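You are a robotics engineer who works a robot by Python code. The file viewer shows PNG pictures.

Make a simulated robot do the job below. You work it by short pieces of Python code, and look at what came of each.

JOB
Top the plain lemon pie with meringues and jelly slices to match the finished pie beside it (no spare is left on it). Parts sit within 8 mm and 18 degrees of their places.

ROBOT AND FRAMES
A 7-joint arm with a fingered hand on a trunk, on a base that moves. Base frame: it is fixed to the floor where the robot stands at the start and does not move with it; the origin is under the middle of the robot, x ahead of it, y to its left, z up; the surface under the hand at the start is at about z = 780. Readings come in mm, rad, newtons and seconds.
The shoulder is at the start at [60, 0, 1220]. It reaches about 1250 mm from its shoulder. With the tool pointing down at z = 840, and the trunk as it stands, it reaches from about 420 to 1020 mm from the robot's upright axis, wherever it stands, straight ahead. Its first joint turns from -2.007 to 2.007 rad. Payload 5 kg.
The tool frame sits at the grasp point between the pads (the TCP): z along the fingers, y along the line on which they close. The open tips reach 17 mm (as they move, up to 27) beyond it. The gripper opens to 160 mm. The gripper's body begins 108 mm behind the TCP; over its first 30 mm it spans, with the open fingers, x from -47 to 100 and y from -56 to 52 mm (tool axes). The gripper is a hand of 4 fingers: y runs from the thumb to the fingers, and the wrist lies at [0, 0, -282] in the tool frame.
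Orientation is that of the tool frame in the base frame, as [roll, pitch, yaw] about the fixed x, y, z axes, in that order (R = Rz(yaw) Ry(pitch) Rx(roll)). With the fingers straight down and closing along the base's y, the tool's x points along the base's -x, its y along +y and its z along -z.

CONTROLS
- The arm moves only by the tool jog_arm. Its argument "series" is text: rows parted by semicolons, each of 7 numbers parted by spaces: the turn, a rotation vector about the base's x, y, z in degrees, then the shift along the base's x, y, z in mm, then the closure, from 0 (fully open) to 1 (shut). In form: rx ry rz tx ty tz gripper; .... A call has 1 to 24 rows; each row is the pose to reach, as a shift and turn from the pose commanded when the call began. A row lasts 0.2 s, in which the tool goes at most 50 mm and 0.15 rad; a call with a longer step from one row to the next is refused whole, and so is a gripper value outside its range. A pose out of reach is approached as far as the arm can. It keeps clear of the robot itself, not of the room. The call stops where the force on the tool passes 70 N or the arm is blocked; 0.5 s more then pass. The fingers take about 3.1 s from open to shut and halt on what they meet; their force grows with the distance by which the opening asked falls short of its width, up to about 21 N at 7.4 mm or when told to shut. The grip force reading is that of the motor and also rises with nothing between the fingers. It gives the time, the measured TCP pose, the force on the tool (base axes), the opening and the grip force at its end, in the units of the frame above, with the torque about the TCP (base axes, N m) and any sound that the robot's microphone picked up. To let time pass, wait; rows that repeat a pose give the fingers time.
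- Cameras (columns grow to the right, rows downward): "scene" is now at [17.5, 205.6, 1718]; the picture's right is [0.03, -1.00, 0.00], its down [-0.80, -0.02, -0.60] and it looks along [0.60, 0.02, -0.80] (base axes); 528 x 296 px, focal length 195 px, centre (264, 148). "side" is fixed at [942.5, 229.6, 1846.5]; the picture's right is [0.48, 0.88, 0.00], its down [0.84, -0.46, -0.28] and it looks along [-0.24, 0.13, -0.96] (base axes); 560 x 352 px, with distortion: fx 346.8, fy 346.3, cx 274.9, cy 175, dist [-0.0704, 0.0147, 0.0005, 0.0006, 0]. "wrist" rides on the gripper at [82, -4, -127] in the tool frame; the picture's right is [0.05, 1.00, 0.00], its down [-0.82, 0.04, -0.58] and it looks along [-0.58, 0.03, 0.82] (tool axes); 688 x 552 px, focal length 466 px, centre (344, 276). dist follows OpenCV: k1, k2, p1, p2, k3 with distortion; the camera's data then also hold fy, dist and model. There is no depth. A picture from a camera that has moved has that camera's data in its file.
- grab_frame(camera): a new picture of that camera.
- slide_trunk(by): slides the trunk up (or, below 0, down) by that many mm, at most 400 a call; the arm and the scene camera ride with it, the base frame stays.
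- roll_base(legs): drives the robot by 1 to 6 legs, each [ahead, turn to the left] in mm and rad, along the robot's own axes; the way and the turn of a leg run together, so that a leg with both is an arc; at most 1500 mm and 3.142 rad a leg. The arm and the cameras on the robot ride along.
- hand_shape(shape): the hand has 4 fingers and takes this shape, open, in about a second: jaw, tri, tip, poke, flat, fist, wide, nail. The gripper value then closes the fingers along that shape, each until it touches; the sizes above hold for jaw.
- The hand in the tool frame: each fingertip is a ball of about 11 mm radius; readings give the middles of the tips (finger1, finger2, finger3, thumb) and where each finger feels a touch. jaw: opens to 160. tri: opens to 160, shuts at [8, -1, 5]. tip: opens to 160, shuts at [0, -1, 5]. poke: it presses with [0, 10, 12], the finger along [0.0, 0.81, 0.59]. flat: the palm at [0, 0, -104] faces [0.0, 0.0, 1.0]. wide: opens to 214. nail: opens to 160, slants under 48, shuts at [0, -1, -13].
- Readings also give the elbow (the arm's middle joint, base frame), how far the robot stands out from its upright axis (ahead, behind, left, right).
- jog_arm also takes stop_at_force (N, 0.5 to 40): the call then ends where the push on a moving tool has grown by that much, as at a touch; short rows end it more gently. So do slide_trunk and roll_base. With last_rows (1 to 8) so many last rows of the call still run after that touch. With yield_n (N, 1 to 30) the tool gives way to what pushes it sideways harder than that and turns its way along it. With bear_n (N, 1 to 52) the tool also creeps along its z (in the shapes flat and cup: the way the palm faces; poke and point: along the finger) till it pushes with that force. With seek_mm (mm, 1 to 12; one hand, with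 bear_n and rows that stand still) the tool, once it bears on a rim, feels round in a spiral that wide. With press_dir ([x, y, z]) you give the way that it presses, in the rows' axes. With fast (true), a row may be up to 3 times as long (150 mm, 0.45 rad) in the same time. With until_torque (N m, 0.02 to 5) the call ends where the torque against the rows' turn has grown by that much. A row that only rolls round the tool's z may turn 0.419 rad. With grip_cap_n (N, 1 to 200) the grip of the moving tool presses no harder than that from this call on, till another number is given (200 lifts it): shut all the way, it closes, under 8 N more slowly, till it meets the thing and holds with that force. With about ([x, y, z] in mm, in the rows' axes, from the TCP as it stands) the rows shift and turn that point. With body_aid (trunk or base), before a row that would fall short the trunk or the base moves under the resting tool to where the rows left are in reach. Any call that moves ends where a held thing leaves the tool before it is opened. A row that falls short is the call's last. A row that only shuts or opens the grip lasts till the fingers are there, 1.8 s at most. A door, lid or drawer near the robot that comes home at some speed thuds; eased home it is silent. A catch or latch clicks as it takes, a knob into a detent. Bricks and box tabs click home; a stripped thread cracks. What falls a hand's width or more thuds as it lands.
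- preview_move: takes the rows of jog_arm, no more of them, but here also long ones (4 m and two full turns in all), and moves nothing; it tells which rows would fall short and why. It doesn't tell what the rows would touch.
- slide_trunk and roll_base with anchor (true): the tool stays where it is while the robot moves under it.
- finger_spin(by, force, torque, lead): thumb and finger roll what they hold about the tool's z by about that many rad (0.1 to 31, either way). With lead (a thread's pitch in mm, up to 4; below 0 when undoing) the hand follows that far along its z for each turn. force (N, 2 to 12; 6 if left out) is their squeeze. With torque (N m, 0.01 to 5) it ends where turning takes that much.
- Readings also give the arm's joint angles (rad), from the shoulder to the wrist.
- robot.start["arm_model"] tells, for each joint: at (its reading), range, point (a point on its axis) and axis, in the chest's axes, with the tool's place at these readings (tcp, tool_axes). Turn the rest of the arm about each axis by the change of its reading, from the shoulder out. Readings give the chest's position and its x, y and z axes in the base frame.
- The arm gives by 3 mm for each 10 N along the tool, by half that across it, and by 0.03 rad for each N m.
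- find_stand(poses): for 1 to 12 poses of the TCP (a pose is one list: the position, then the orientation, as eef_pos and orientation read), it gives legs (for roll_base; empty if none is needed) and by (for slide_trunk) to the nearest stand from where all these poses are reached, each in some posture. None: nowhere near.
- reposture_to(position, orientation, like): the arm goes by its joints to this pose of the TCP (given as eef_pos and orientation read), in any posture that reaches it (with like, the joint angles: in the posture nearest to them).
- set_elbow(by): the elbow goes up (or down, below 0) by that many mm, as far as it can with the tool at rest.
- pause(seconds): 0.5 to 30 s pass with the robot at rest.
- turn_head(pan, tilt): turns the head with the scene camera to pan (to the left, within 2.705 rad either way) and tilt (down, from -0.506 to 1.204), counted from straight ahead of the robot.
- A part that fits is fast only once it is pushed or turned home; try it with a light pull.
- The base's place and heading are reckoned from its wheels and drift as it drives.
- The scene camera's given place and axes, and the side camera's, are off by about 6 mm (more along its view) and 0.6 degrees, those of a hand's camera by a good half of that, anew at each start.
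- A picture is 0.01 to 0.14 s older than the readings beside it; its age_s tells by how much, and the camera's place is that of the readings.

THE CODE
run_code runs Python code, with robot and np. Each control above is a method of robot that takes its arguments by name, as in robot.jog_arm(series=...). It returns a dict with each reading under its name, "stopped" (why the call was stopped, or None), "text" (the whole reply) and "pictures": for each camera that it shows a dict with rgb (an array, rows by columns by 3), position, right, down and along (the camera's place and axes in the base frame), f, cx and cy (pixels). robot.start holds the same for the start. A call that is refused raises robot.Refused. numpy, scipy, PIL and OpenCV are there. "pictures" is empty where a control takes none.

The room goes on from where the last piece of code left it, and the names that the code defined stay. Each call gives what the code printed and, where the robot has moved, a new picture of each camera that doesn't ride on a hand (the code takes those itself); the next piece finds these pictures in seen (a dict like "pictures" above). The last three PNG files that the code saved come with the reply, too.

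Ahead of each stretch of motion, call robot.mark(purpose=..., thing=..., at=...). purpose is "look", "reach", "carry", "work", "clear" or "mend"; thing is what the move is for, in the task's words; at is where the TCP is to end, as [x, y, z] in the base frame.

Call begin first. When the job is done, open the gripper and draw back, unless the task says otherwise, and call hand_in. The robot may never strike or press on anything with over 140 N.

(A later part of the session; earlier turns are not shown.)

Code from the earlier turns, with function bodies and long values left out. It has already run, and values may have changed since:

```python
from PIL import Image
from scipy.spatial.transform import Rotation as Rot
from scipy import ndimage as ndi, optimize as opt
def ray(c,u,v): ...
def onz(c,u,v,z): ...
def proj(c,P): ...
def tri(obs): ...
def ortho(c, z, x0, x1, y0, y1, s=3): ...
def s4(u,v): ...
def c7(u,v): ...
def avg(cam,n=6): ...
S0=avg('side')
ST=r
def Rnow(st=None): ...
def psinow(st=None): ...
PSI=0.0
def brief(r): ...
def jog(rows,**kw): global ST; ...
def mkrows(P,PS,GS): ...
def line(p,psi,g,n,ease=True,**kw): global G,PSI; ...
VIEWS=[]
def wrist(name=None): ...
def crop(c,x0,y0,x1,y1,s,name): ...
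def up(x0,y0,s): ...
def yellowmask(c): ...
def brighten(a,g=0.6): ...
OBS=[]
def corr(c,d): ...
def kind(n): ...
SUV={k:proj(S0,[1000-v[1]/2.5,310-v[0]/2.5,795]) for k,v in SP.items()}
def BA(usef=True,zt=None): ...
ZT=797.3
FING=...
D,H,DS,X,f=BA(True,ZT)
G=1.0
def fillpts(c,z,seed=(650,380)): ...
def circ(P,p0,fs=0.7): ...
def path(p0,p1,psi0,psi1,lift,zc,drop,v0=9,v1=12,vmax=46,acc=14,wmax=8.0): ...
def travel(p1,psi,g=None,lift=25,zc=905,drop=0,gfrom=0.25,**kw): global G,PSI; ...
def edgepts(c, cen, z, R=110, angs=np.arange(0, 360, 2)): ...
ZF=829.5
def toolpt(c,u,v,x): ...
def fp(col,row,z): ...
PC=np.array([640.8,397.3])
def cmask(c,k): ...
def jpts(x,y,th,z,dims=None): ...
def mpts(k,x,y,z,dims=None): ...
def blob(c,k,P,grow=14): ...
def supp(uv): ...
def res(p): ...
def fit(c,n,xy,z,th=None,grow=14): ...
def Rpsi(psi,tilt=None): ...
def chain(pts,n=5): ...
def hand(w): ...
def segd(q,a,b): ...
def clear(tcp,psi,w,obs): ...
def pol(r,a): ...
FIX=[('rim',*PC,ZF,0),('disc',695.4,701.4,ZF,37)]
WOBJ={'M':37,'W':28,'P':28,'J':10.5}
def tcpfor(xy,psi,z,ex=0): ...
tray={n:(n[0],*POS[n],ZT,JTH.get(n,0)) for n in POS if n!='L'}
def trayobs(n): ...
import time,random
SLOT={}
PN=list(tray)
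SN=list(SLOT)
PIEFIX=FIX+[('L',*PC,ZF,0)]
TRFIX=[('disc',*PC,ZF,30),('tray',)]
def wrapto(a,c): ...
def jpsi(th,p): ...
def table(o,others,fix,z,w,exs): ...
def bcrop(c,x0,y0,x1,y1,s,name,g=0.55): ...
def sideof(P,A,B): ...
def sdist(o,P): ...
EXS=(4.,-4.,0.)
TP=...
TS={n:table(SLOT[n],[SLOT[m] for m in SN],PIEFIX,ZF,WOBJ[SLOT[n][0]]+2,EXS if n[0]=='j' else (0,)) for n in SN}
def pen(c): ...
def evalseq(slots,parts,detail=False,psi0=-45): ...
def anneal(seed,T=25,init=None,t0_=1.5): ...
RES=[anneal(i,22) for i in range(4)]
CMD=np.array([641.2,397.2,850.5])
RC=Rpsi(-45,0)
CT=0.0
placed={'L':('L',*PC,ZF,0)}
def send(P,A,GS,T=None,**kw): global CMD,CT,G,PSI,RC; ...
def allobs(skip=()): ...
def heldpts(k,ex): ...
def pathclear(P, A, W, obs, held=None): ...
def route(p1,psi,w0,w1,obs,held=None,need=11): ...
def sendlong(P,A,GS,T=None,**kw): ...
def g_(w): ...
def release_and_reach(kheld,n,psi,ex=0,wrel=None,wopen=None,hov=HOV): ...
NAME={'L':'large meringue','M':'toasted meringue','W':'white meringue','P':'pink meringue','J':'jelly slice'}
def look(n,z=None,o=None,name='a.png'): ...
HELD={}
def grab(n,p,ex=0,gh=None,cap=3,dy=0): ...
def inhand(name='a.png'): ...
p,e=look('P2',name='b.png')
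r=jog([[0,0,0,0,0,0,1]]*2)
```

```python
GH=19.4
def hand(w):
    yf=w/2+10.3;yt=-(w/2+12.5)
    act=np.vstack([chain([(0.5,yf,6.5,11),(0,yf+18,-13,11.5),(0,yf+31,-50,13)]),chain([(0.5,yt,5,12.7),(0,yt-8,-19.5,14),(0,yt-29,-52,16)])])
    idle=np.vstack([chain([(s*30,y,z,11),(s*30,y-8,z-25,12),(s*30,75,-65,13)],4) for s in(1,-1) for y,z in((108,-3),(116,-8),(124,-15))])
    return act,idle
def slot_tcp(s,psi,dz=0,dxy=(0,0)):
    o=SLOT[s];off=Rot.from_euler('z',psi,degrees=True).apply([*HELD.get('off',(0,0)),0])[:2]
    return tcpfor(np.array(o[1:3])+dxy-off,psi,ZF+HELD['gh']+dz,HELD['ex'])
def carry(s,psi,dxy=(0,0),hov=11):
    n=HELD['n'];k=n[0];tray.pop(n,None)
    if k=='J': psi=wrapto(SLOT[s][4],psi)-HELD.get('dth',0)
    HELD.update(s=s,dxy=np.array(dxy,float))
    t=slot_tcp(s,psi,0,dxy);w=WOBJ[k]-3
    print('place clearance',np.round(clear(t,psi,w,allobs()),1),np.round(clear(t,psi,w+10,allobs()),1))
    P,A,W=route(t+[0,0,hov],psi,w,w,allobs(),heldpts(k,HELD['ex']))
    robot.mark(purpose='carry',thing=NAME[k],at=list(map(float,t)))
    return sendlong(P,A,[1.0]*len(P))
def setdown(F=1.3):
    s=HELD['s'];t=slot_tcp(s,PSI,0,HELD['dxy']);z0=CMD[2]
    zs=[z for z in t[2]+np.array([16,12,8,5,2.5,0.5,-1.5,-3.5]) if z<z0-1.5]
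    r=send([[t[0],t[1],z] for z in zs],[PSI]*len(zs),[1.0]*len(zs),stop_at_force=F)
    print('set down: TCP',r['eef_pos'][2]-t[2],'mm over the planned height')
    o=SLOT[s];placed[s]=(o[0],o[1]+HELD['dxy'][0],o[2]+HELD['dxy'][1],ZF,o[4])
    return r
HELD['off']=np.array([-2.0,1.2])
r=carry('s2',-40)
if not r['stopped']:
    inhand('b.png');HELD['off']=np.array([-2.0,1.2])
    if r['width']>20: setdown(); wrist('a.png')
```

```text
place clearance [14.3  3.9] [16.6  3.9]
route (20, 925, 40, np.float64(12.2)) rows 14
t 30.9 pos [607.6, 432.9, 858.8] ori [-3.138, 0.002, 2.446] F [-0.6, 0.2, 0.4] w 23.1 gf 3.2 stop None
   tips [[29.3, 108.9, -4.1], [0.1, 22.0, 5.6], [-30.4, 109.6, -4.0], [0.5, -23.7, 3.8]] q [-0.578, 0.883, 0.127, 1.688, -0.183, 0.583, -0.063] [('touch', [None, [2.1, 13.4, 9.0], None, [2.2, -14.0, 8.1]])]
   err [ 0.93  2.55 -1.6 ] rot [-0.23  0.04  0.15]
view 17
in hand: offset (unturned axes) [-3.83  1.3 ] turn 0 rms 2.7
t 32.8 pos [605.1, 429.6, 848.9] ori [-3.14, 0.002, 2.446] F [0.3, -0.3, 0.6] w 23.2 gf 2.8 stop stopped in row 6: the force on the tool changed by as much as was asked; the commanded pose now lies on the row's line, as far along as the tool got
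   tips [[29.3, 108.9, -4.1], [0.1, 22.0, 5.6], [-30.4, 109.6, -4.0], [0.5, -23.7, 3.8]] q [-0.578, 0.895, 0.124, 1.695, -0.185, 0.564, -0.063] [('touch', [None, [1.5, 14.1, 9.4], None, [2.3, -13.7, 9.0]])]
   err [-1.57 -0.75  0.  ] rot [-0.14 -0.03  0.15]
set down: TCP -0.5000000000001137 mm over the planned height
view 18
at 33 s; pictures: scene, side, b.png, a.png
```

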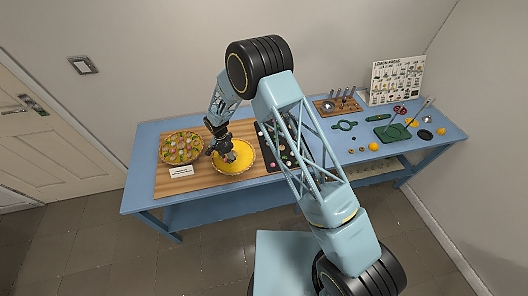

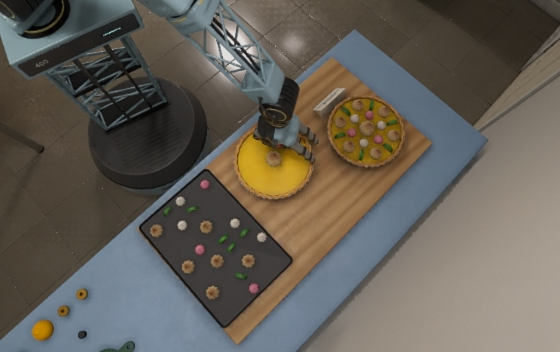

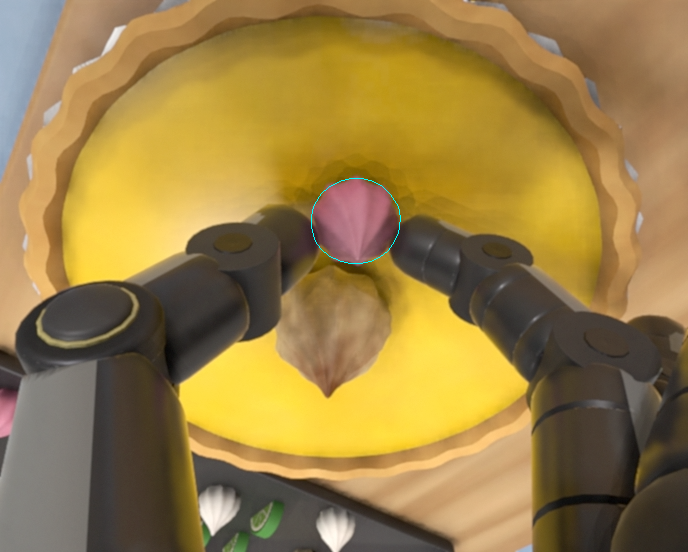

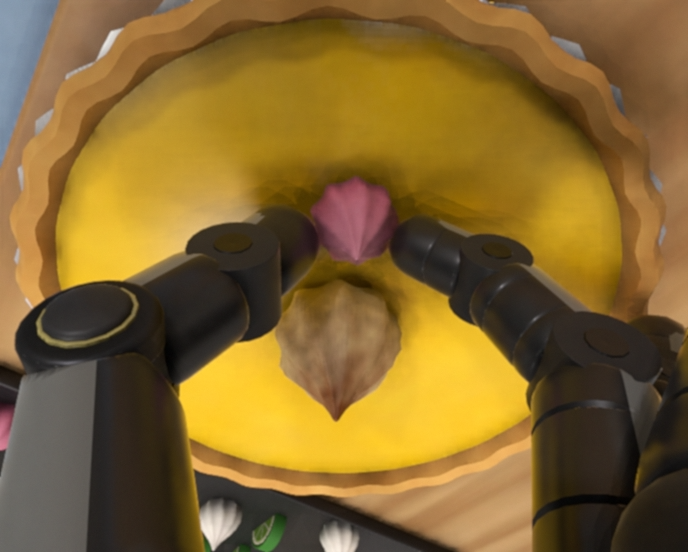

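```python
def piecheck(c):
    E_=edgepts(c,PC,ZF); P=np.array([onz(c,u,w,ZF)[:2] for a,u,w in E_]); return circ(P,[*PC,110],0.4),len(P)
for v in (17,18):
    c=corr(VIEWS[v],D);print(v,piecheck(c))
c=corr(VIEWS[18],D);print(fit(c,'P',SLOT['s2'][1:3],ZF)[:2],SLOT['s2'])
print('L tip',onz(c,336,420,ZF+49.4),onz(corr(VIEWS[17],D),328,397,ZF+49.4))
def retable():
    global TP,TS
    TP={n:table(TRAY0[n],[TRAY0[m] for m in PN],TRFIX if n!='J1' else TRFIX[:1],ZT,WOBJ[n[0]]+(7 if n[0]=='J' else 9),EXS if n[0]=='J' else (0,)) for n in PN}
    TP['J1'][:2]=-50
    TS={n:table(SLOT[n],[SLOT[m] for m in SN],PIEFIX,ZF,WOBJ[SLOT[n][0]]+2,EXS if n[0]=='j' else (0,)) for n in SN}
TRAY0=dict(tray);TRAY0['P2']=('P',719.3,7.3,ZT,0)
retable()
b=sorted(RES,key=lambda b:b[0])[0]
def anneal2(slots,parts,psi0,seed,T=15,t0_=0.8):
    rnd=random.Random(seed);ns=sum(s[0]=='s' for s in slots)
    ev=lambda s,p:evalseq(s,p,psi0=psi0)
    cur=ev(slots,parts);best=(cur,slots,parts);t0=time.time()
    while time.time()-t0<T:
        temp=t0_*(0.04)**((time.time()-t0)/T);s=list(slots);p={k:list(v) for k,v in parts.items()};u=rnd.random()
        if u<0.15: l=s;rg=range(ns)
        elif u<0.55: l=s;rg=range(ns,len(s))
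        else: l=p[rnd.choice('PWMMJJ')];rg=range(len(l))
        if len(rg)<2: continue
        i,j=rnd.sample(rg,2)
        if rnd.random()<0.5: l[i],l[j]=l[j],l[i]
        else: l.insert(j,l.pop(i))
        c=ev(s,p)
        if c<cur or rnd.random()<np.exp((cur-c)/temp):
            cur,slots,parts=c,s,p
            if c<best[0]:best=(c,s,p)
    return best
sl=[s for s in b[1] if s!='s2'];pa={k:[n for n in v if n!='P2'] for k,v in b[2].items()}
R2=[anneal2(sl,pa,-40,i,18,t) for i,t in enumerate((0.3,0.8,1.2))]
for x in R2:
    print(x[0])
    for y in evalseq(x[1],x[2],True,-40):print(y)
```

```text
17 (array([639.26, 398.07, 109.71]), 126)
18 (array([638.16, 398.39, 108.95]), 116)
(array([602.38, 433.09]), 3.036087629413909) ('P', np.float64(605.0728687091311), np.float64(431.56108710658515), 829.5, 0)
L tip [637.18 398.85 878.9 ] [638.51 398.33 878.9 ]
36.950745945187116
('W3', -25.0, 5.5, 's5', -70.0, 5.9, 0)
('P3', -100.0, 6.3, 's0', -135.0, 5.6, 0)
('W2', -155.0, 5.0, 's3', -155.0, 4.9, 0)
('P1', -115.0, 6.8, 's4', -105.0, 2.4, 0)
('W4', -80.0, 5.2, 's1', -105.0, 3.5, 0)
('J5', -65.0, -4.1, 'j5', -45.0, 3.9, 4.0)
('J3', -70.0, 6.6, 'j1', -105.0, 3.9, -4.0)
('M5', -140.0, 5.9, 'm0', -150.0, 1.9, 0)
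('M6', -110.0, 6.1, 'm4', -90.0, 1.6, 0)
('J1', -65.0, 23.6, 'j3', 15.0, 3.5, 0.0)
('M1', -5.0, 6.4, 'm5', 5.0, 1.6, 0)
('J6', 40.0, 17.5, 'j0', 15.0, -1.7, 4.0)
('M2', -25.0, 5.2, 'm2', -30.0, 1.9, 0)
('M4', -55.0, 14.1, 'm1', -55.0, 1.7, 0)
('J4', -75.0, 24.5, 'j2', -45.0, -1.4, -4.0)
('M3', 10.0, 33.1, 'm3', 65.0, 1.7, 0)
('J2', 75.0, 4.2, 'j4', 75.0, -1.4, -4.0)
36.45686901130062
('W3', -25.0, 5.5, 's5', -35.0, 4.9, 0)
('P4', 5.0, 5.7, 's0', 25.0, 4.9, 0)
('W1', 40.0, 3.3, 's3', 40.0, 5.6, 0)
('W2', 60.0, 6.2, 's1', 75.0, 2.4, 0)
('P3', 75.0, 10.8, 's4', 75.0, 3.5, 0)
('J2', 75.0, 8.0, 'j3', 15.0, 3.9, -4.0)
('M5', -5.0, 7.3, 'm2', -30.0, 1.9, 0)
('J1', -65.0, 34.1, 'j1', -105.0, 3.5, 0.0)
('J5', -65.0, -4.1, 'j5', -45.0, 3.9, 4.0)
('M6', -40.0, 5.3, 'm5', 5.0, 1.6, 0)
('M2', -40.0, 8.7, 'm1', -55.0, 1.7, 0)
('M1', -75.0, 13.0, 'm4', -90.0, 1.6, 0)
('M4', -110.0, 6.4, 'm0', -150.0, 1.7, 0)
('J6', -140.0, 6.4, 'j0', -165.0, -1.4, -4.0)
('M3', -155.0, 6.4, 'm3', -115.0, 1.6, 0)
('J4', -75.0, 25.4, 'j2', -45.0, -1.4, -4.0)
('J3', -70.0, 9.5, 'j4', -105.0, -1.7, 4.0)
36.53145849927071
('W2', -5.0, 13.5, 's3', 40.0, 5.6, 0)
('P4', 5.0, 5.7, 's0', -10.0, 5.9, 0)
('W3', -25.0, 5.5, 's5', -70.0, 5.9, 0)
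('W4', -75.0, 6.3, 's1', -105.0, 3.5, 0)
('P3', -100.0, 6.3, 's4', -105.0, 2.4, 0)
('J3', -70.0, 6.6, 'j1', -105.0, 3.9, -4.0)
('M5', -140.0, 5.9, 'm0', -150.0, 1.9, 0)
('M4', -105.0, 6.6, 'm1', -55.0, 1.7, 0)
('J1', -65.0, 23.6, 'j5', -45.0, 3.5, 0.0)
('M1', -40.0, 7.1, 'm5', 5.0, 1.6, 0)
('J6', 40.0, 19.7, 'j3', 15.0, 3.9, -4.0)
('M3', -30.0, 13.0, 'm2', -30.0, 1.7, 0)
('M6', -45.0, 6.6, 'm4', -90.0, 1.6, 0)
('J2', -105.0, 11.0, 'j0', -165.0, -1.4, -4.0)
('M2', -125.0, 5.9, 'm3', -115.0, 1.6, 0)
('J5', -65.0, -4.1, 'j4', -105.0, -1.7, 4.0)
('J4', -75.0, 56.0, 'j2', -45.0, -1.4, -4.0)
at 33 s; pictures: none, as the robot has not moved
```

```python
CIRC={}
def addcirc(v,step=3):
    c=corr(VIEWS[v],D);E_=edgepts(c,PC,ZF);P=np.array([onz(c,u,w,ZF)[:2] for a,u,w in E_]);q=circ(P,[*PC,110],0.4)
    ok=np.abs(np.linalg.norm(P-q[:2],axis=1)-q[2])<1.3;CIRC[v]=E_[ok][::step,1:];print(v,q,ok.sum(),len(ok))
for v in (0,1,6,7,17,18): addcirc(v)
OBS+= [(18,'Lp',(336,420)),(17,'Lp',(328,397))]
def onz_many(c,uv,z):
    d=np.outer((uv[:,0]-c['cx'])/c['f'],c['right'])+np.outer((uv[:,1]-c['cy'])/c['f'],c['down'])+c['along']
    return (c['position']+d*((z-c['position'][2])/d[:,2])[:,None])[:,:2]
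def corr(c,d):
    c=dict(c); R=c['R']; c['position']=c['position']+R@d[:3]
    Q=Rot.from_rotvec(R@np.radians(d[3:6])).as_matrix()
    for k in('right','down','along'): c[k]=Q@c[k]
    if len(d)>6: c['f']=c['f']*(1+d[6]/100)
    return c
def BA2(fsd=0.01):
    names=sorted({o[1] for o in OBS}); H0=np.array([846.7,833.2,825.3,ZT]); vs=sorted({o[0] for o in OBS}|set(CIRC))
    hh=lambda n,H:H[kind(n)]+(ZF-ZT if n.endswith('p') else 0)
    X0=[]
    for n in names:
        v,_,p=[o for o in OBS if o[1]==n][-1]; X0.append(onz(corr(VIEWS[v],D),*p,hh(n,H0))[:2])
    nv=len(vs)
    def res(x):
        d=x[:7];H=x[7:11];ds=x[11:17];pc=x[17:21];dv=x[21:21+6*nv].reshape(-1,6);X=x[21+6*nv:].reshape(-1,2);cs={v:corr(VIEWS[v],d+np.r_[dv[i],0]) for i,v in enumerate(vs)}
        r=[d[:3]/2.5,d[3:6]/0.25,[d[6]/fsd],ds[:3]/5,ds[3:]/0.45,(dv/[.4,.4,.4,.1,.1,.1]).ravel(),[(H[3]-797.5)/0.5,(pc[3]-ZF)/0.6]]
        s=corr(S0,ds)
        for n in names:
            if n in SUV: r.append((proj(s,[*X[names.index(n)],H[3]+8])-SUV[n])/0.25)
        for v,n,p in OBS: r.append((proj(cs[v],[*X[names.index(n)],hh(n,H)])-p)/0.8)
        for v,uv in CIRC.items(): r.append((np.linalg.norm(onz_many(cs[v],uv,pc[3])-pc[:2],axis=1)-pc[2])/0.7)
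        for v,i,rad,ps in FING:
            c=corr(VIEWS[v],d); P=c['tcp']+c['R']@c['tips'][i]
            for p in ps: r.append([(np.linalg.norm(np.cross(P-c['position'],ray(c,*p)))-rad)/1.5])
        return np.concatenate(r)
    f=opt.least_squares(res,np.r_[np.r_[D,0][:7],H0,DS,PC,110,ZF,np.zeros(6*nv),np.ravel(X0)],loss='soft_l1')
    sd=np.sqrt(np.diag(np.linalg.inv(f.jac.T@f.jac)))
    print('d',f.x[:7],'sd',sd[:7],'\nH',f.x[7:11],'pie',f.x[17:21],sd[17:21],'cost',f.cost)
    print({v:f.x[21+6*i:27+6*i] for i,v in enumerate(vs)})
    return f.x[:7],f.x[17:21],dict(zip(names,f.x[21+6*nv:].reshape(-1,2))),f.x[11:17]
o1=BA2();o2=BA2(1.0)
for dd in (o1[0],o2[0]):
    print([ (n,v,fit(corr(VIEWS[v],dd),n,TRAY0[n][1:3],ZT)[0]) for n in ('M6','W2','P3') for v in (8,10,12)])
```

```text
0 [639.75 397.59 110.68] 156 177
1 [640.68 394.59 110.07] 62 63
6 [640.21 397.19 110.38] 92 94
7 [640.97 398.35 109.72] 67 67
17 [639.26 398.07 109.71] 122 126
18 [638.16 398.39 108.95] 109 116
d [-0.28 -2.59  1.23 -0.   -0.38  0.11 -0.  ] sd [0.87 0.59 0.81 0.09 0.1  0.14 0.01] 
H [847.59 834.49 826.51 797.73] pie [640.52 397.33 111.29 828.98] [0.8  0.68 0.23 0.72] cost 35.43942832747756
{0: array([ 0.06, -0.17,  0.05,  0.05,  0.02,  0.03]), 1: array([ 0.68,  0.15, -0.02, -0.15,  0.05, -0.01]), 2: array([-0.19, -0.14,  0.05,  0.01, -0.03, -0.02]), 3: array([0.27, 0.12, 0.33, 0.01, 0.05, 0.04]), 4: array([-0.59,  0.13, -0.22,  0.01, -0.06, -0.01]), 6: array([ 0.04,  0.06,  0.32, -0.02,  0.04, -0.01]), 7: array([ 0.03, -0.5 , -0.08,  0.12,  0.01,  0.03]), 17: array([-0.05,  0.03, -0.03, -0.01, -0.03, -0.  ]), 18: array([-0.08,  0.26, -0.6 , -0.06, -0.11, -0.03])}
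d [-0.41 -2.65  1.35 -0.01 -0.37  0.1  -0.11] sd [0.93 0.61 0.87 0.09 0.1  0.14 0.28] 
H [847.63 834.54 826.55 797.74] pie [640.5  397.31 111.35 828.94] [0.8  0.68 0.26 0.75] cost 35.35430592484978
{0: array([ 0.02, -0.18,  0.09,  0.05,  0.02,  0.02]), 1: array([ 0.59,  0.14, -0.01, -0.15,  0.05, -0.01]), 2: array([-0.22, -0.16,  0.04,  0.01, -0.04, -0.01]), 3: array([0.25, 0.11, 0.32, 0.01, 0.05, 0.04]), 4: array([-0.61,  0.11, -0.23,  0.01, -0.06, -0.01]), 6: array([ 0.05,  0.07,  0.31, -0.03,  0.04, -0.01]), 7: array([ 0.03, -0.49, -0.08,  0.12,  0.01,  0.03]), 17: array([-0.01,  0.04, -0.04, -0.01, -0.03, -0.01]), 18: array([-0.04,  0.27, -0.63, -0.06, -0.1 , -0.03])}
[('M6', 8, array([662.88, -17.74])), ('M6', 10, array([661.72, -17.38])), ('M6', 12, array([662.62, -18.08])), ('W2', 8, array([685.55,  58.46])), ('W2', 10, array([684.45,  58.67])), ('W2', 12, array([685.27,  58.62])), ('P3', 8, array([777.34,  74.66])), ('P3', 10, array([775.95,  74.38])), ('P3', 12, array([777.57,  74.85]))]
[('M6', 8, array([662.84, -17.78])), ('M6', 10, array([661.7 , -17.43])), ('M6', 12, array([662.6 , -18.12])), ('W2', 8, array([685.52,  58.42])), ('W2', 10, array([684.42,  58.63])), ('W2', 12, array([685.24,  58.57])), ('P3', 8, array([777.31,  74.65])), ('P3', 10, array([775.92,  74.36])), ('P3', 12, array([777.54,  74.82]))]
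at 33 s; pictures: none, as the robot has not moved
```

```python
D=o1[0][:6];DS=o1[3];Sc=corr(S0,DS);PC=np.array([640.4,397.4])
for n in tray:
    if n[0]!='J':
        q=o1[2].get(n,onz(Sc,*SUV[n],ZT+8)[:2]); tray[n]=(n[0],*q,ZT,0)
tray['M6']=('M',662.4,-17.7,ZT,0);tray['W2']=('W',685.1,58.6,ZT,0);tray['P3']=('P',776.6,74.6,ZT,0)
for i in range(6):
    a=16.2+60*i
    SLOT['s%d'%i]=('P' if i%2==0 else 'W',*pol(49.5,a),ZF,0);SLOT['j%d'%i]=('J',*pol(88.5,a),ZF,a);SLOT['m%d'%i]=('M',*pol(85.4,a+30),ZF,0)
FIX[0]=('rim',*PC,ZF,0)
placed['s2']=('P',603.8,432.0,ZF,0)
sl=['s3','s0','s5','s1','s4','j1','m0','m1','j5','m5','j3','m2','m4','j0','m3','j4','j2']
pa=dict(R2[2][2]);pa['J']=['J3','J1','J5','J2','J6','J4']
print(evalseq(sl,pa,psi0=-40))
for y in evalseq(sl,pa,True,-40):print(y)
WXY=0.2
def send(P,A,GS,T=None,**kw):
    global CMD,RC,PSI,G,CT
    T=[CT]*len(P) if T is None else T
    rows=[[*(Rpsi(a,t)*RC.inv()).as_rotvec(degrees=True),*(np.array(p)-CMD),g] for p,a,g,t in zip(P,A,GS,T)]
    r=jog(rows,**kw); m=np.array(r['eef_pos'])
    PSI=A[-1];G=GS[-1];CT=T[-1];RC=Rpsi(PSI,CT);CMD=np.array(P[-1],float)
    if r['stopped']: CMD[2]=m[2]
    e=m-CMD; er=(Rnow()*RC.inv()).as_rotvec(); print('   err',e,'rot',np.degrees(er))
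    if np.abs(e).max()>6 or (r['stopped'] and 'measured' in r['stopped']): CMD=m.copy();RC=Rnow();PSI=PSI+(psinow()-PSI+180)%360-180; print('   RESYNC')
    else:
        CMD=CMD+e*[WXY,WXY,.3]; RC=Rot.from_rotvec(er*0.3)*RC
    return r
def grip(g,**kw):
    global G
    G=g; return jog([[0,0,0,0,0,0,g]],**kw)
HOV=24
def release_and_reach(kheld,n,psi,ex=0,wrel=None,wopen=None,hov=None):
    hov=hov or HOV; wrel=wrel or WOBJ[kheld]+7; wopen=wopen or WOBJ[n[0]]+11
    if abs(wopen-wrel)<3.2: wopen=wrel=max(wopen,wrel)
    o=tray[n]
    if n[0]=='J': psi=wrapto(o[4],psi)
    p1=tcpfor(o[1:3],psi,ZT+GH+hov,ex)
    print('pick clearance',np.round(clear(p1-[0,0,hov],psi,wopen,allobs((n,))),1))
    P,A,W=route(p1,psi,wrel,wopen,allobs())
    robot.mark(purpose='clear',thing=NAME[kheld],at=list(map(float,CMD+[0,0,30])))
    r=grip(float(g_(wrel)))
    wrist('b.png')
    if r['width']<wrel-3.5: print('NOT OPEN'); return r
    robot.mark(purpose='reach',thing=NAME[n[0]],at=list(map(float,p1-[0,0,hov])))
    return sendlong(P,A,g_(W))
release_and_reach('P','W2',-5)
p,e=look('W2')
```

```text
37.95045828995601
('W2', -5.0, 13.5, 's3', 40.0, 5.6, 0)
('P4', 5.0, 5.7, 's0', -10.0, 5.9, 0)
('W3', -25.0, 5.5, 's5', -70.0, 5.9, 0)
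('W4', -75.0, 6.3, 's1', -105.0, 3.5, 0)
('P3', -100.0, 6.3, 's4', -105.0, 2.4, 0)
('J3', -70.0, 6.6, 'j1', -105.0, 3.9, -4.0)
('M5', -140.0, 5.9, 'm0', -150.0, 1.9, 0)
('M4', -105.0, 6.6, 'm1', -55.0, 1.7, 0)
('J1', -65.0, 23.6, 'j5', -45.0, 3.5, 0.0)
('M1', -40.0, 7.1, 'm5', 5.0, 1.6, 0)
('J5', -65.0, -4.1, 'j3', 15.0, 3.4, 4.0)
('M3', -30.0, 17.4, 'm2', -30.0, 1.7, 0)
('M6', -45.0, 6.6, 'm4', -90.0, 1.6, 0)
('J2', -105.0, 11.0, 'j0', -165.0, -1.4, -4.0)
('M2', -125.0, 5.9, 'm3', -115.0, 1.6, 0)
('J6', -140.0, 6.6, 'j4', -105.0, -1.7, 4.0)
('J4', -75.0, 56.0, 'j2', -45.0, -1.4, -4.0)
pick clearance [13.4 15.7]
route (20, 945, 0, np.float64(12.0)) rows 13
t 34.3 pos [607.0, 429.9, 849.3] ori [-3.14, 0.002, 2.446] F [-0.2, -0.3, 0.0] w 34.0 gf 0.2 stop None
   tips [[30.2, 122.7, -14.9], [0.2, 28.6, 7.4], [-30.3, 123.2, -14.5], [0.1, -30.1, 4.1]] q [-0.576, 0.895, 0.124, 1.696, -0.185, 0.562, -0.063] []
view 19
t 37.4 pos [685.8, 58.6, 841.1] ori [3.141, -0.001, 3.051] F [-0.8, -0.4, -0.6] w 36.6 gf 0.0 stop None
   tips [[30.5, 124.1, -14.7], [0.2, 29.9, 6.6], [-29.5, 123.8, -14.8], [0.1, -31.6, 4.0]] q [0.112, 0.853, 0.26, 1.881, -0.447, 0.464, -1.014] []
   err [ 0.59 -1.3   0.4 ] rot [ 0.04  0.05 -0.19]
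view 20
fit W2 [684.64  57.56] rms 0.9 shift [-0.46 -1.04]
at 37 s; pictures: scene, side, b.png, a.png
```

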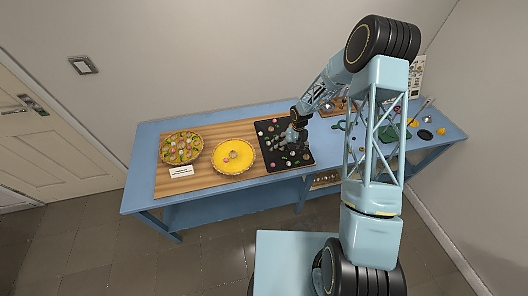

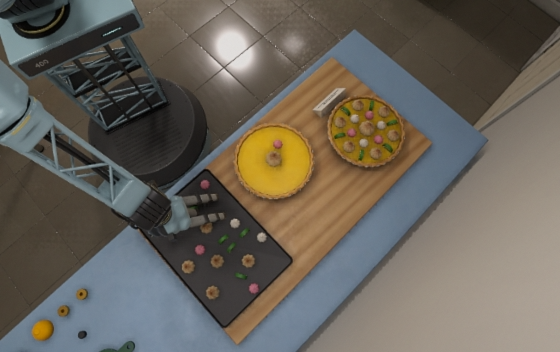

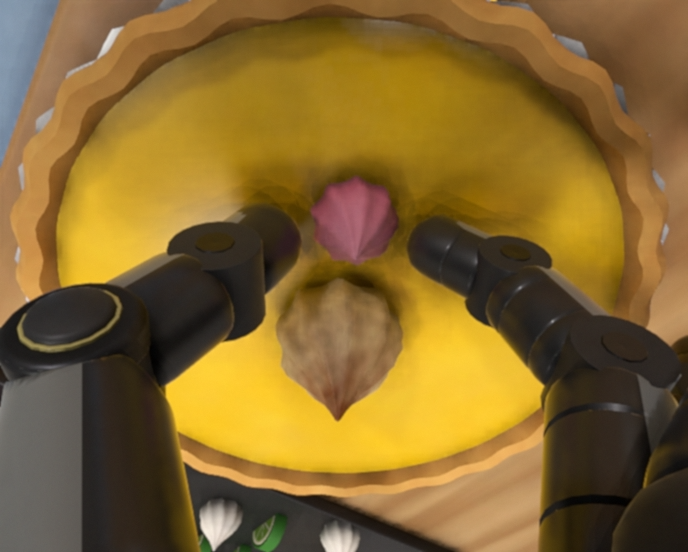

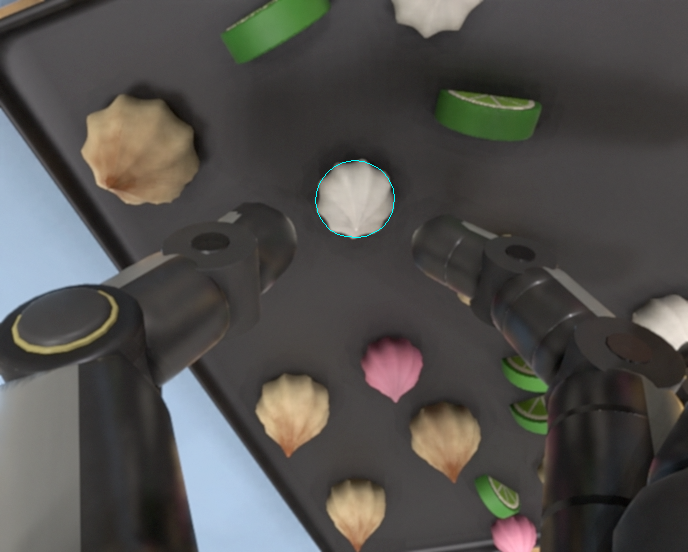

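```python
def pick(n,p,ex=0,cap=4,dy=0,F=1.3,close=True):
    p=np.array(p,float);p[:2]-=(np.array(ST['eef_pos'])-CMD)[:2]
    psi=PSI if n[0]!='J' else wrapto(p[2],PSI)
    tray[n]=(n[0],p[0],p[1],ZT,p[2] if n[0]=='J' else 0)
    t=tcpfor(p[:2],psi,ZT+GH,ex+0.3); t[:2]+=dy*Rpsi(psi).as_matrix()[:2,1]
    print('clearance',np.round(clear(t,psi,160*(1-G),allobs((n,))),1))
    zs=[z for z in t[2]+np.array([29,24,19,14,9.5,5.5,2.5,0,-2,-4]) if z<CMD[2]-2]
    r=send([[t[0],t[1],z] for z in zs],[psi]*len(zs),[G]*len(zs),stop_at_force=F)
    HELD.clear();HELD.update(n=n,ex=ex,gh=GH)
    h=r['eef_pos'][2]-t[2];print('touch at',round(h,1),'over plan')
    if abs(h)>2.2 or not close: wrist('a.png'); return False
    return pinch(cap)
def pinch(cap=4):
    r=grip(1.0,grip_cap_n=cap)
    if r['grasp_force']<cap*0.6: r=jog([[0,0,0,0,0,0,1]]*2)
    HELD['gh']=(CMD[2]+r['eef_pos'][2])/2-ZT
    inhand('c.png')
    tc=r.get('touch') or [None]*4
    ok=tc[1] is not None and tc[3] is not None and abs(r['width']-(WOBJ[HELD['n'][0]]-4.3))<3
    print('pinch ok',ok); return ok
def carry(s,psi,dxy=(0,0),hov=11):
    global CMD
    n=HELD['n'];k=n[0];tray.pop(n,None)
    if k=='J': psi=wrapto(SLOT[s][4],psi)-HELD.get('dth',0)
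    HELD.update(s=s,dxy=np.array(dxy,float))
    t=slot_tcp(s,psi,0,dxy);w=WOBJ[k]-3
    print('place clearance',np.round(clear(t,psi,w,allobs()),1),np.round(clear(t,psi,w+10,allobs()),1))
    c0=CMD.copy();CMD=c0+[0,0,3.5]
    P,A,W=route(t+[0,0,hov],psi,w,w,allobs(),heldpts(k,HELD['ex']))
    P=np.vstack([CMD,P]);A=np.r_[PSI,A];CMD=c0
    robot.mark(purpose='carry',thing=NAME[k],at=list(map(float,t)))
    return sendlong(P,A,[1.0]*len(P))
ok=pick('W2',p)
```

```text
clearance [13.9 15.7]
t 39.6 pos [685.6, 58.1, 817.4] ori [3.141, 0.0, 3.051] F [0.5, -0.7, 1.1] w 37.7 gf 0.0 stop stopped in row 8: the force on the tool changed by as much as was asked; the commanded pose now lies on the row's line, as far along as the tool got
   tips [[30.5, 124.1, -14.7], [-0.2, 29.8, 6.7], [-29.5, 123.8, -14.8], [0.1, -31.6, 4.0]] q [0.096, 0.892, 0.241, 1.873, -0.459, 0.433, -1.002] [('touch', [None, None, None, [-0.2, -36.1, 19.1]])]
   err [ 1.02 -1.77  0.  ] rot [ 0.03 -0.   -0.19]
touch at 0.7 over plan
t 40.9 pos [685.5, 58.3, 817.1] ori [3.141, 0.0, 3.051] F [0.1, -0.1, 0.1] w 24.7 gf 4.1 stop None
   tips [[30.2, 116.0, -8.4], [-0.1, 21.2, 6.1], [-30.0, 115.9, -7.2], [-0.1, -24.4, 3.8]] q [0.096, 0.892, 0.241, 1.873, -0.459, 0.431, -1.002] [('touch', [None, [0.2, 13.6, 8.2], None, [0.1, -15.4, 9.0]])]
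view 21
in hand: offset (unturned axes) [-0.47  0.66] turn 0 rms 2.1
pinch ok True
at 41 s; pictures: scene, side, c.png
```

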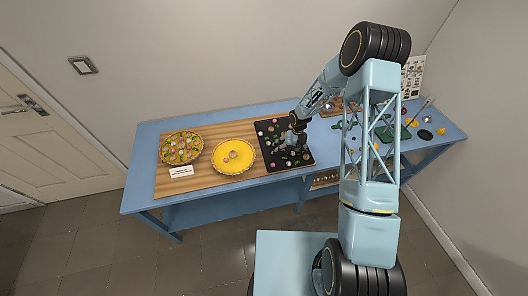

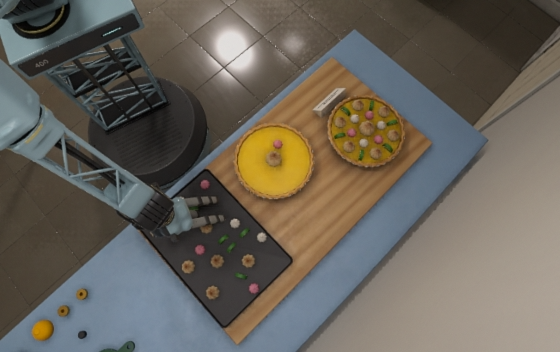

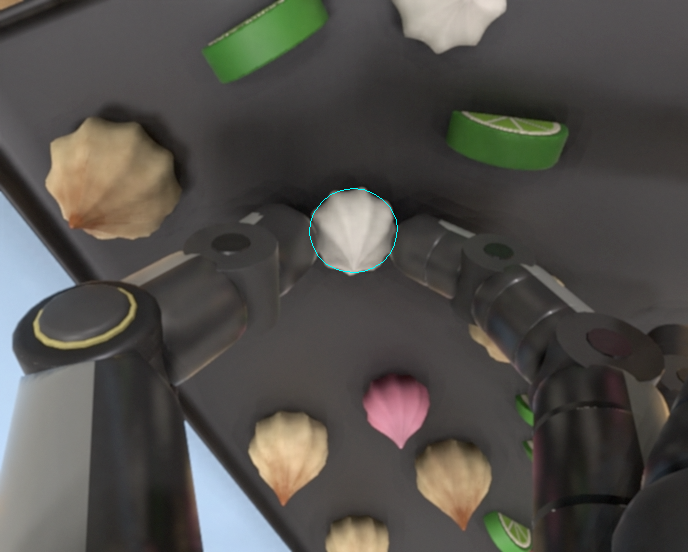

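```python
def place(s,psi,dxy=(0,0)):
    r=carry(s,psi,dxy)
    if r['stopped'] or r['grasp_force']<1: wrist('a.png'); print('CARRY PROBLEM'); return False
    r=setdown(); h=r['eef_pos'][2]-(ZF+HELD['gh'])
    ok=bool(r['stopped']) and 'force' in r['stopped'] and abs(h)<2.5
    if not ok: wrist('a.png'); print('SETDOWN PROBLEM')
    return ok
if place('s3',40):
    release_and_reach('W','P4',5); p,e=look('P4')
```

```text
place clearance [7.5 5.7] [8.3 5.7]
route (20, 905, 25, np.float64(12.2)) rows 12
t 44.0 pos [593.0, 385.1, 857.7] ori [3.139, -0.001, -2.443] F [0.1, -0.3, 0.5] w 23.5 gf 4.3 stop None
   tips [[29.9, 106.0, -0.6], [-0.1, 21.2, 6.1], [-30.9, 106.4, -1.1], [-0.1, -24.4, 3.8]] q [-0.297, 0.89, 0.435, 1.808, -0.625, 0.586, -1.147] [('touch', [None, [-0.3, 14.2, 7.7], None, [0.2, -15.1, 8.8]])]
   err [ 0.18  0.72 -2.75] rot [0.08 0.14 0.03]
t 45.7 pos [594.1, 384.1, 850.2] ori [3.139, -0.001, -2.447] F [-0.2, -0.5, 1.6] w 23.4 gf 4.1 stop stopped in row 6: the force on the tool changed by as much as was asked; the commanded pose now lies on the row's line, as far along as the tool got
   tips [[29.9, 106.0, -0.6], [-0.1, 21.2, 6.1], [-30.9, 106.4, -1.1], [0.4, -24.2, 4.9]] q [-0.304, 0.902, 0.424, 1.805, -0.632, 0.574, -1.14] [('touch', [None, [0.5, 13.8, 8.0], None, [0.1, -16.2, 9.9]])]
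   err [ 1.28 -0.28  0.  ] rot [ 0.08  0.14 -0.2 ]
set down: TCP 0.75 mm over the planned height
pick clearance [ 5.4 14.7]
route (32, 925, 0, np.float64(17.6)) rows 13
t 47.0 pos [594.0, 384.3, 850.1] ori [3.138, -0.001, -2.447] F [-0.2, 0.3, 0.5] w 35.9 gf 0.0 stop None
   tips [[29.9, 106.0, -0.6], [-0.3, 28.7, 6.7], [-30.9, 106.4, -1.1], [0.2, -32.4, 3.7]] q [-0.304, 0.902, 0.426, 1.805, -0.632, 0.574, -1.14] [('touch', [None, None, None, [-0.2, -35.9, 18.9]])]
view 22
t 50.1 pos [948.3, 166.4, 838.9] ori [3.139, -0.004, -3.055] F [-0.2, 0.6, 0.4] w 37.4 gf 0.1 stop None
   tips [[30.4, 124.3, -14.5], [-0.4, 29.8, 7.5], [-29.8, 124.3, -13.3], [0.2, -32.4, 3.7]] q [-0.037, 1.299, 0.375, 0.852, -0.415, 1.054, -1.3] []
   err [-0.5   1.27 -1.8 ] rot [ 0.13  0.24 -0.04]
view 23
fit P4 [949.58 165.44] rms 1.0 shift [0.67 1.61]
at 50 s; pictures: scene, side, b.png, a.png
```

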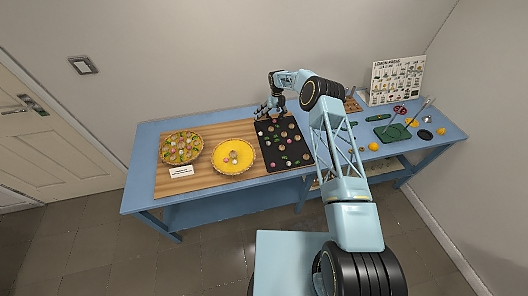

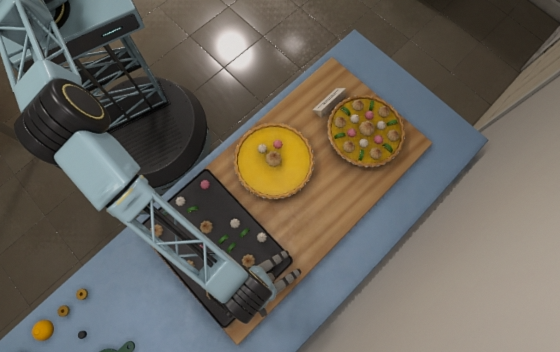

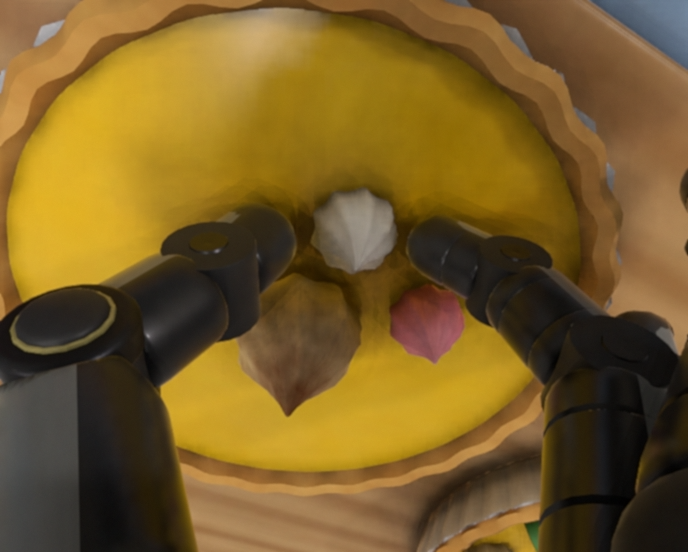

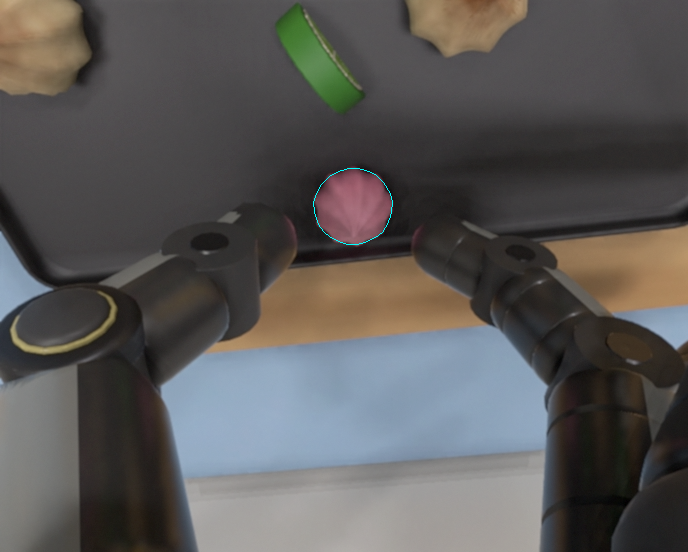

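```python
if pick('P4',p,cap=3):
    if place('s0',-10):
        release_and_reach('P','W3',-25); p,e=look('W3')
```

```text
clearance [ 4.2 14.5]
t 52.2 pos [951.0, 164.8, 816.8] ori [3.141, -0.002, -3.055] F [0.4, 0.4, 0.9] w 37.3 gf 0.1 stop stopped in row 8: the force on the tool changed by as much as was asked; the commanded pose now lies on the row's line, as far along as the tool got
   tips [[30.4, 124.3, -14.5], [-0.4, 29.8, 7.5], [-29.8, 124.3, -13.3], [0.2, -32.4, 3.7]] q [-0.042, 1.333, 0.372, 0.824, -0.417, 1.042, -1.304] [('touch', [None, [-3.6, 28.9, 19.2], None, None])]
   err [ 0.83 -0.95  0.  ] rot [ 0.02  0.12 -0.04]
touch at 0.1 over plan
t 52.9 pos [951.1, 164.8, 817.1] ori [3.141, -0.002, -3.055] F [-0.7, 0.4, 1.4] w 23.2 gf 2.6 stop None
   tips [[30.4, 124.3, -14.5], [0.2, 23.3, 6.8], [-29.8, 124.3, -13.3], [0.1, -25.6, 4.0]] q [-0.044, 1.333, 0.37, 0.824, -0.417, 1.042, -1.304] [('touch', [None, [-0.3, 17.5, 14.2], None, [1.1, -16.8, 9.3]])]
view 24
in hand: offset (unturned axes) [-2.68  2.43] turn 0 rms 1.8
pinch ok True
place clearance [8.2 5.6] [8.9 5.6]
route (20, 885, 0, np.float64(11.5)) rows 11
t 55.8 pos [691.6, 408.7, 858.4] ori [-3.139, 0.002, 2.967] F [-0.2, 0.0, 0.2] w 22.3 gf 2.9 stop None
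   tips [[30.1, 110.5, -4.5], [-0.2, 21.8, 7.3], [-30.0, 111.0, -4.5], [0.2, -25.5, 5.0]] q [-0.398, 0.969, 0.267, 1.522, -0.351, 0.698, -0.571] [('touch', [None, [1.4, 13.9, 8.1], None, [1.2, -14.9, 9.0]])]
   err [ 1.22 -0.93 -1.75] rot [-0.17 -0.09 -0.  ]
t 57.6 pos [691.1, 411.5, 849.3] ori [-3.139, 0.002, 2.967] F [-0.1, 1.0, 2.6] w 22.3 gf 3.1 stop stopped in row 6: the force on the tool changed by as much as was asked; the commanded pose now lies on the row's line, as far along as the tool got
   tips [[30.1, 110.5, -4.5], [-0.2, 21.8, 7.3], [-30.0, 111.0, -4.5], [0.2, -25.5, 5.0]] q [-0.403, 0.986, 0.265, 1.513, -0.353, 0.689, -0.569] [('touch', [None, [0.9, 13.8, 7.7], None, [0.5, -18.2, 11.5]])]
   err [0.72 1.87 0.  ] rot [-0.17 -0.09 -0.  ]
set down: TCP 0.14999999999986358 mm over the planned height
pick clearance [ 5.7 10.4]
route (20, 925, 0, np.float64(11.2)) rows 9
t 59.1 pos [691.0, 411.5, 849.1] ori [-3.141, 0.002, 2.967] F [-0.4, -0.4, 0.5] w 34.1 gf 0.1 stop None
   tips [[29.8, 123.7, -14.2], [0.0, 28.0, 6.6], [-29.4, 123.8, -15.6], [0.6, -31.2, 4.5]] q [-0.401, 0.986, 0.265, 1.515, -0.353, 0.688, -0.569] []
view 25
t 61.4 pos [757.1, 202.3, 840.4] ori [3.139, -0.001, 2.704] F [-0.2, 0.0, -0.1] w 36.2 gf 0.0 stop None
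   tips [[29.6, 125.2, -14.9], [-0.2, 30.1, 7.4], [-29.5, 125.1, -15.8], [0.4, -32.1, 4.2]] q [-0.134, 0.956, 0.213, 1.597, -0.298, 0.618, -0.63] []
   err [ 1.44 -0.69 -0.3 ] rot [ 0.16 -0.01 -0.07]
view 26
fit W3 [753.96 202.16] rms 1.0 shift [-1.15  0.35]
at 61 s; pictures: scene, side, c.png, b.png, a.png
```

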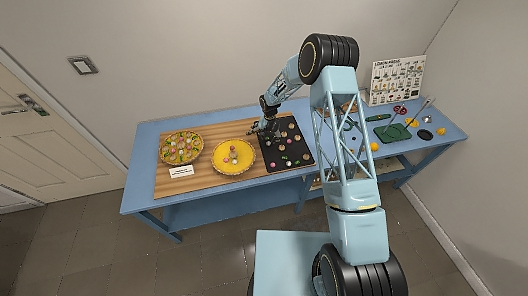

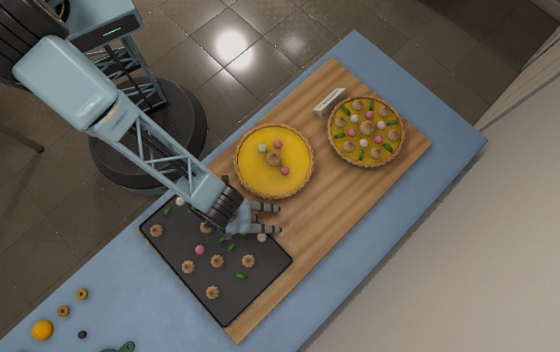

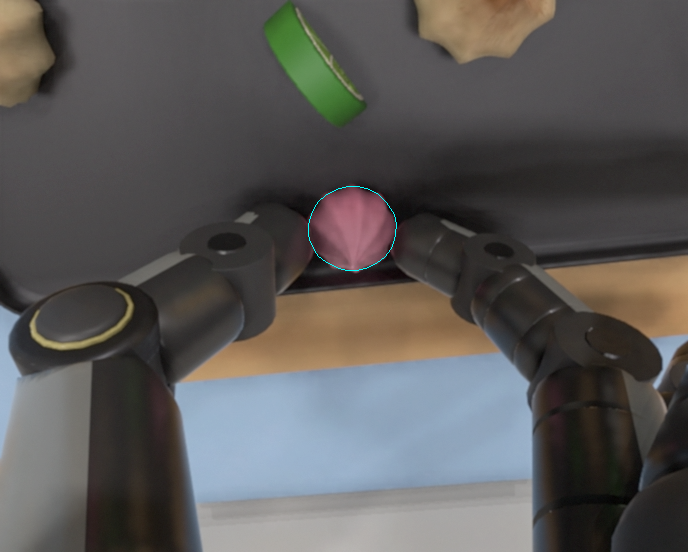

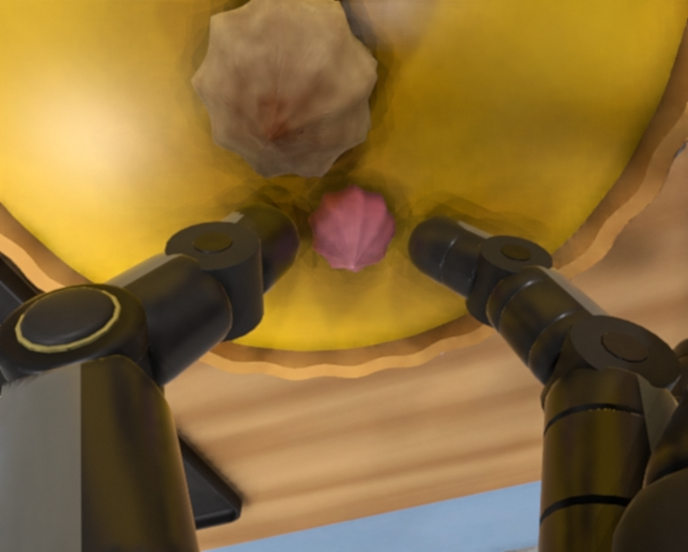

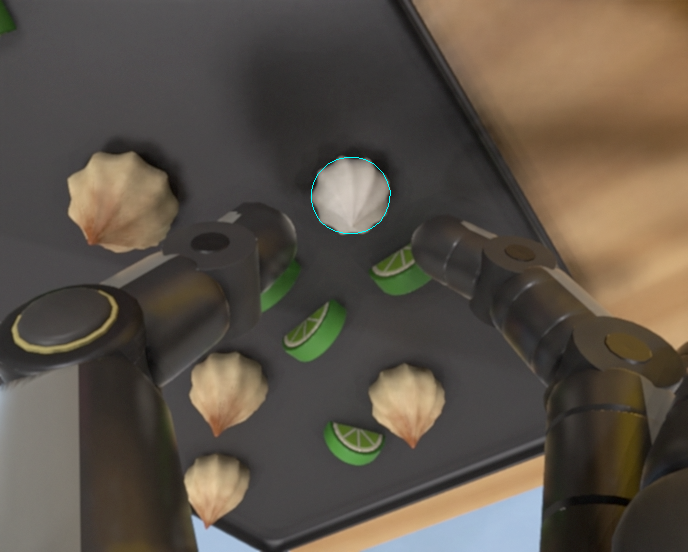

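```python
TP_=np.array([c['R'].T@(c['position']-c['tcp']) for c in VIEWS]);print(np.median(TP_,0),TP_.std(0));print(TP_[[0,1,2,3,4,7,18,21,23,24,26]].T)
CAMP=np.median(TP_,0)
AX=np.median([c['R'].T@np.stack([c['right'],c['down'],c['along']],1) for c in VIEWS],0);U_,_,V_=np.linalg.svd(AX);AX=U_@V_
def wrist(name=None):
    c=dict(robot.grab_frame(camera='wrist')['pictures']['wrist'])
    Rp=np.stack([c['right'],c['down'],c['along']],1)@AX.T
    Rm=Rot.from_matrix(np.array([Rp,Rnow().as_matrix(),RC.as_matrix()])).mean().as_matrix()
    c['tcp_pic']=c['position']-Rp@CAMP
    c['tcp']=np.array(ST['eef_pos']); c['R']=Rm; c['tips']=np.array(ST['fingertips']); c['cmd']=CMD.copy()
    c['position']=c['tcp']+Rm@CAMP; c['right'],c['down'],c['along']=(Rm@AX).T
    VIEWS.append(c)
    if name: Image.fromarray(c['rgb']).save(name)
    print('view',len(VIEWS)-1,'pic-reading',c['tcp_pic']-c['tcp'])
    return c
placed['s0']=('P',689.5,411.2,ZF,0)
p,e=look('W3')
```

```text
[  81.68   -4.87 -127.49] [0.81 0.82 0.55]
[[  81.39   81.01   81.48   82.06   82.88   81.68   81.23   81.75   81.96   83.45   82.59]
 [  -3.88   -5.52   -4.87   -5.58   -4.63   -4.28   -3.87   -5.24   -5.95   -3.24   -5.13]
 [-127.6  -126.3  -126.53 -127.56 -127.89 -126.75 -127.36 -127.2  -127.79 -127.44 -127.63]]
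view 27 pic-reading [-0.85 -0.02  0.22]
fit W3 [754.74 202.17] rms 1.0 shift [-0.37  0.36]
at 61 s; pictures: a.png
```

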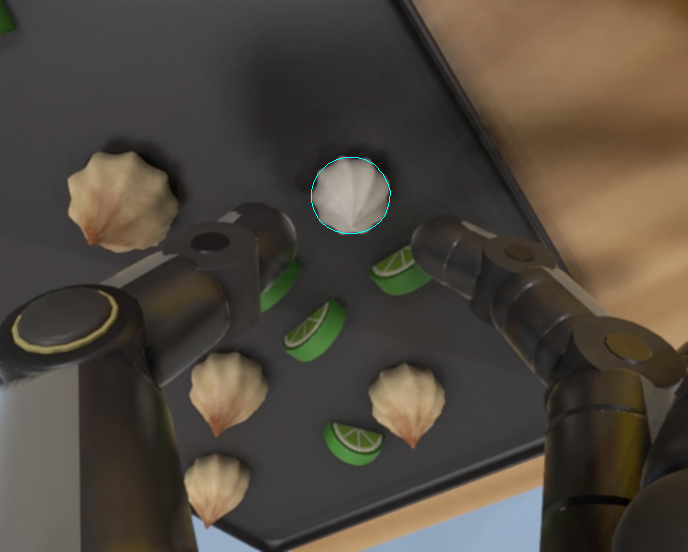

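```python
if pick('W3',p,cap=3):
    if place('s5',-70):
        release_and_reach('W','W4',-75); p,e=look('W4')
```

```text
clearance [ 7. 11.]
t 63.5 pos [754.0, 204.1, 817.4] ori [3.14, 0.002, 2.705] F [-0.9, -0.7, 0.2] w 36.8 gf 0.0 stop stopped in row 8: the force on the tool changed by as much as was asked; the commanded pose now lies on the row's line, as far along as the tool got
   tips [[29.6, 125.2, -14.9], [-0.2, 30.1, 7.4], [-29.5, 125.1, -15.8], [0.4, -32.1, 4.2]] q [-0.145, 0.988, 0.201, 1.597, -0.305, 0.586, -0.62] [('touch', [None, None, None, [1.3, -36.5, 19.0]])]
   err [-0.41  0.33  0.  ] rot [ 0.03 -0.14 -0.01]
touch at 0.7 over plan
t 64.2 pos [754.0, 204.1, 817.8] ori [3.14, 0.002, 2.705] F [-0.2, -0.3, 1.0] w 21.6 gf 2.7 stop None
   tips [[29.6, 125.2, -14.9], [0.0, 22.5, 8.2], [-29.5, 125.1, -15.8], [-0.2, -25.8, 5.4]] q [-0.145, 0.988, 0.201, 1.597, -0.305, 0.586, -0.62] [('touch', [None, [0.3, 15.8, 11.4], None, [0.6, -18.9, 12.0]])]
view 28 pic-reading [-1.55 -1.    0.45]
in hand: offset (unturned axes) [2.4 0.5] turn 0 rms 1.9
pinch ok True
place clearance [3.2 6.9] [3.8 6.9]
route (20, 885, 25, np.float64(11.0)) rows 10
t 66.9 pos [676.0, 363.9, 861.5] ori [-3.136, 0.002, 1.924] F [-0.6, 0.6, -0.4] w 23.4 gf 3.1 stop None
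   tips [[30.1, 110.7, -4.2], [0.1, 21.7, 6.9], [-30.0, 115.0, -6.8], [-0.5, -25.1, 4.7]] q [-0.52, 0.901, 0.021, 1.634, -0.031, 0.613, 0.206] [('touch', [None, [-0.9, 13.9, 7.8], None, [1.8, -15.5, 8.9]])]
   err [-0.06 -1.77  0.7 ] rot [-0.22  0.26  0.24]
t 68.7 pos [674.2, 366.5, 849.3] ori [-3.136, 0.002, 1.925] F [0.8, -0.3, 1.8] w 23.5 gf 2.8 stop stopped in row 6: the force on the tool changed by as much as was asked; the commanded pose now lies on the row's line, as far along as the tool got
   tips [[30.1, 110.7, -4.2], [0.1, 21.7, 6.9], [-30.0, 115.0, -6.8], [-0.5, -25.1, 4.7]] q [-0.524, 0.92, 0.021, 1.628, -0.031, 0.6, 0.208] [('touch', [None, [-1.2, 14.4, 8.4], None, [1.0, -17.7, 9.8]])]
   err [-1.86  0.83  0.  ] rot [-0.22  0.26  0.29]
set down: TCP -0.5 mm over the planned height
pick clearance [6.3 6.4]
route (32, 905, 0, np.float64(11.9)) rows 8
t 70.2 pos [674.2, 366.5, 849.2] ori [-3.137, 0.002, 1.925] F [0.2, 0.7, 0.5] w 39.2 gf 2.9 stop None
   tips [[29.7, 115.7, -7.8], [-0.1, 29.7, 6.4], [-30.2, 116.4, -7.3], [-0.1, -33.3, 4.3]] q [-0.524, 0.92, 0.021, 1.628, -0.031, 0.599, 0.208] [('touch', [None, [2.6, 29.1, 19.4], None, None])]
view 29 pic-reading [ 1.29  1.66 -0.31]
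t 71.0 pos [674.4, 366.8, 849.2] ori [-3.137, 0.002, 1.925] F [0.1, -0.2, 0.0] w 35.2 gf 0.0 stop stopped in row 2: the held thing left the tool; the commanded pose is now the measured one
   tips [[29.3, 122.8, -13.0], [0.1, 26.8, 6.2], [-30.2, 121.0, -11.5], [0.9, -30.4, 3.4]] q [-0.524, 0.92, 0.021, 1.628, -0.031, 0.599, 0.209] []
   err [-157.84  113.57    0.  ] rot [-0.19  0.22  5.29]
   RESYNC
view 30 pic-reading [ 1.21  1.54 -0.3 ]
fit W4 [831.69 249.08] rms 1.1 shift [ 0.71 -3.81]
at 71 s; pictures: scene, side, c.png, b.png, a.png
```

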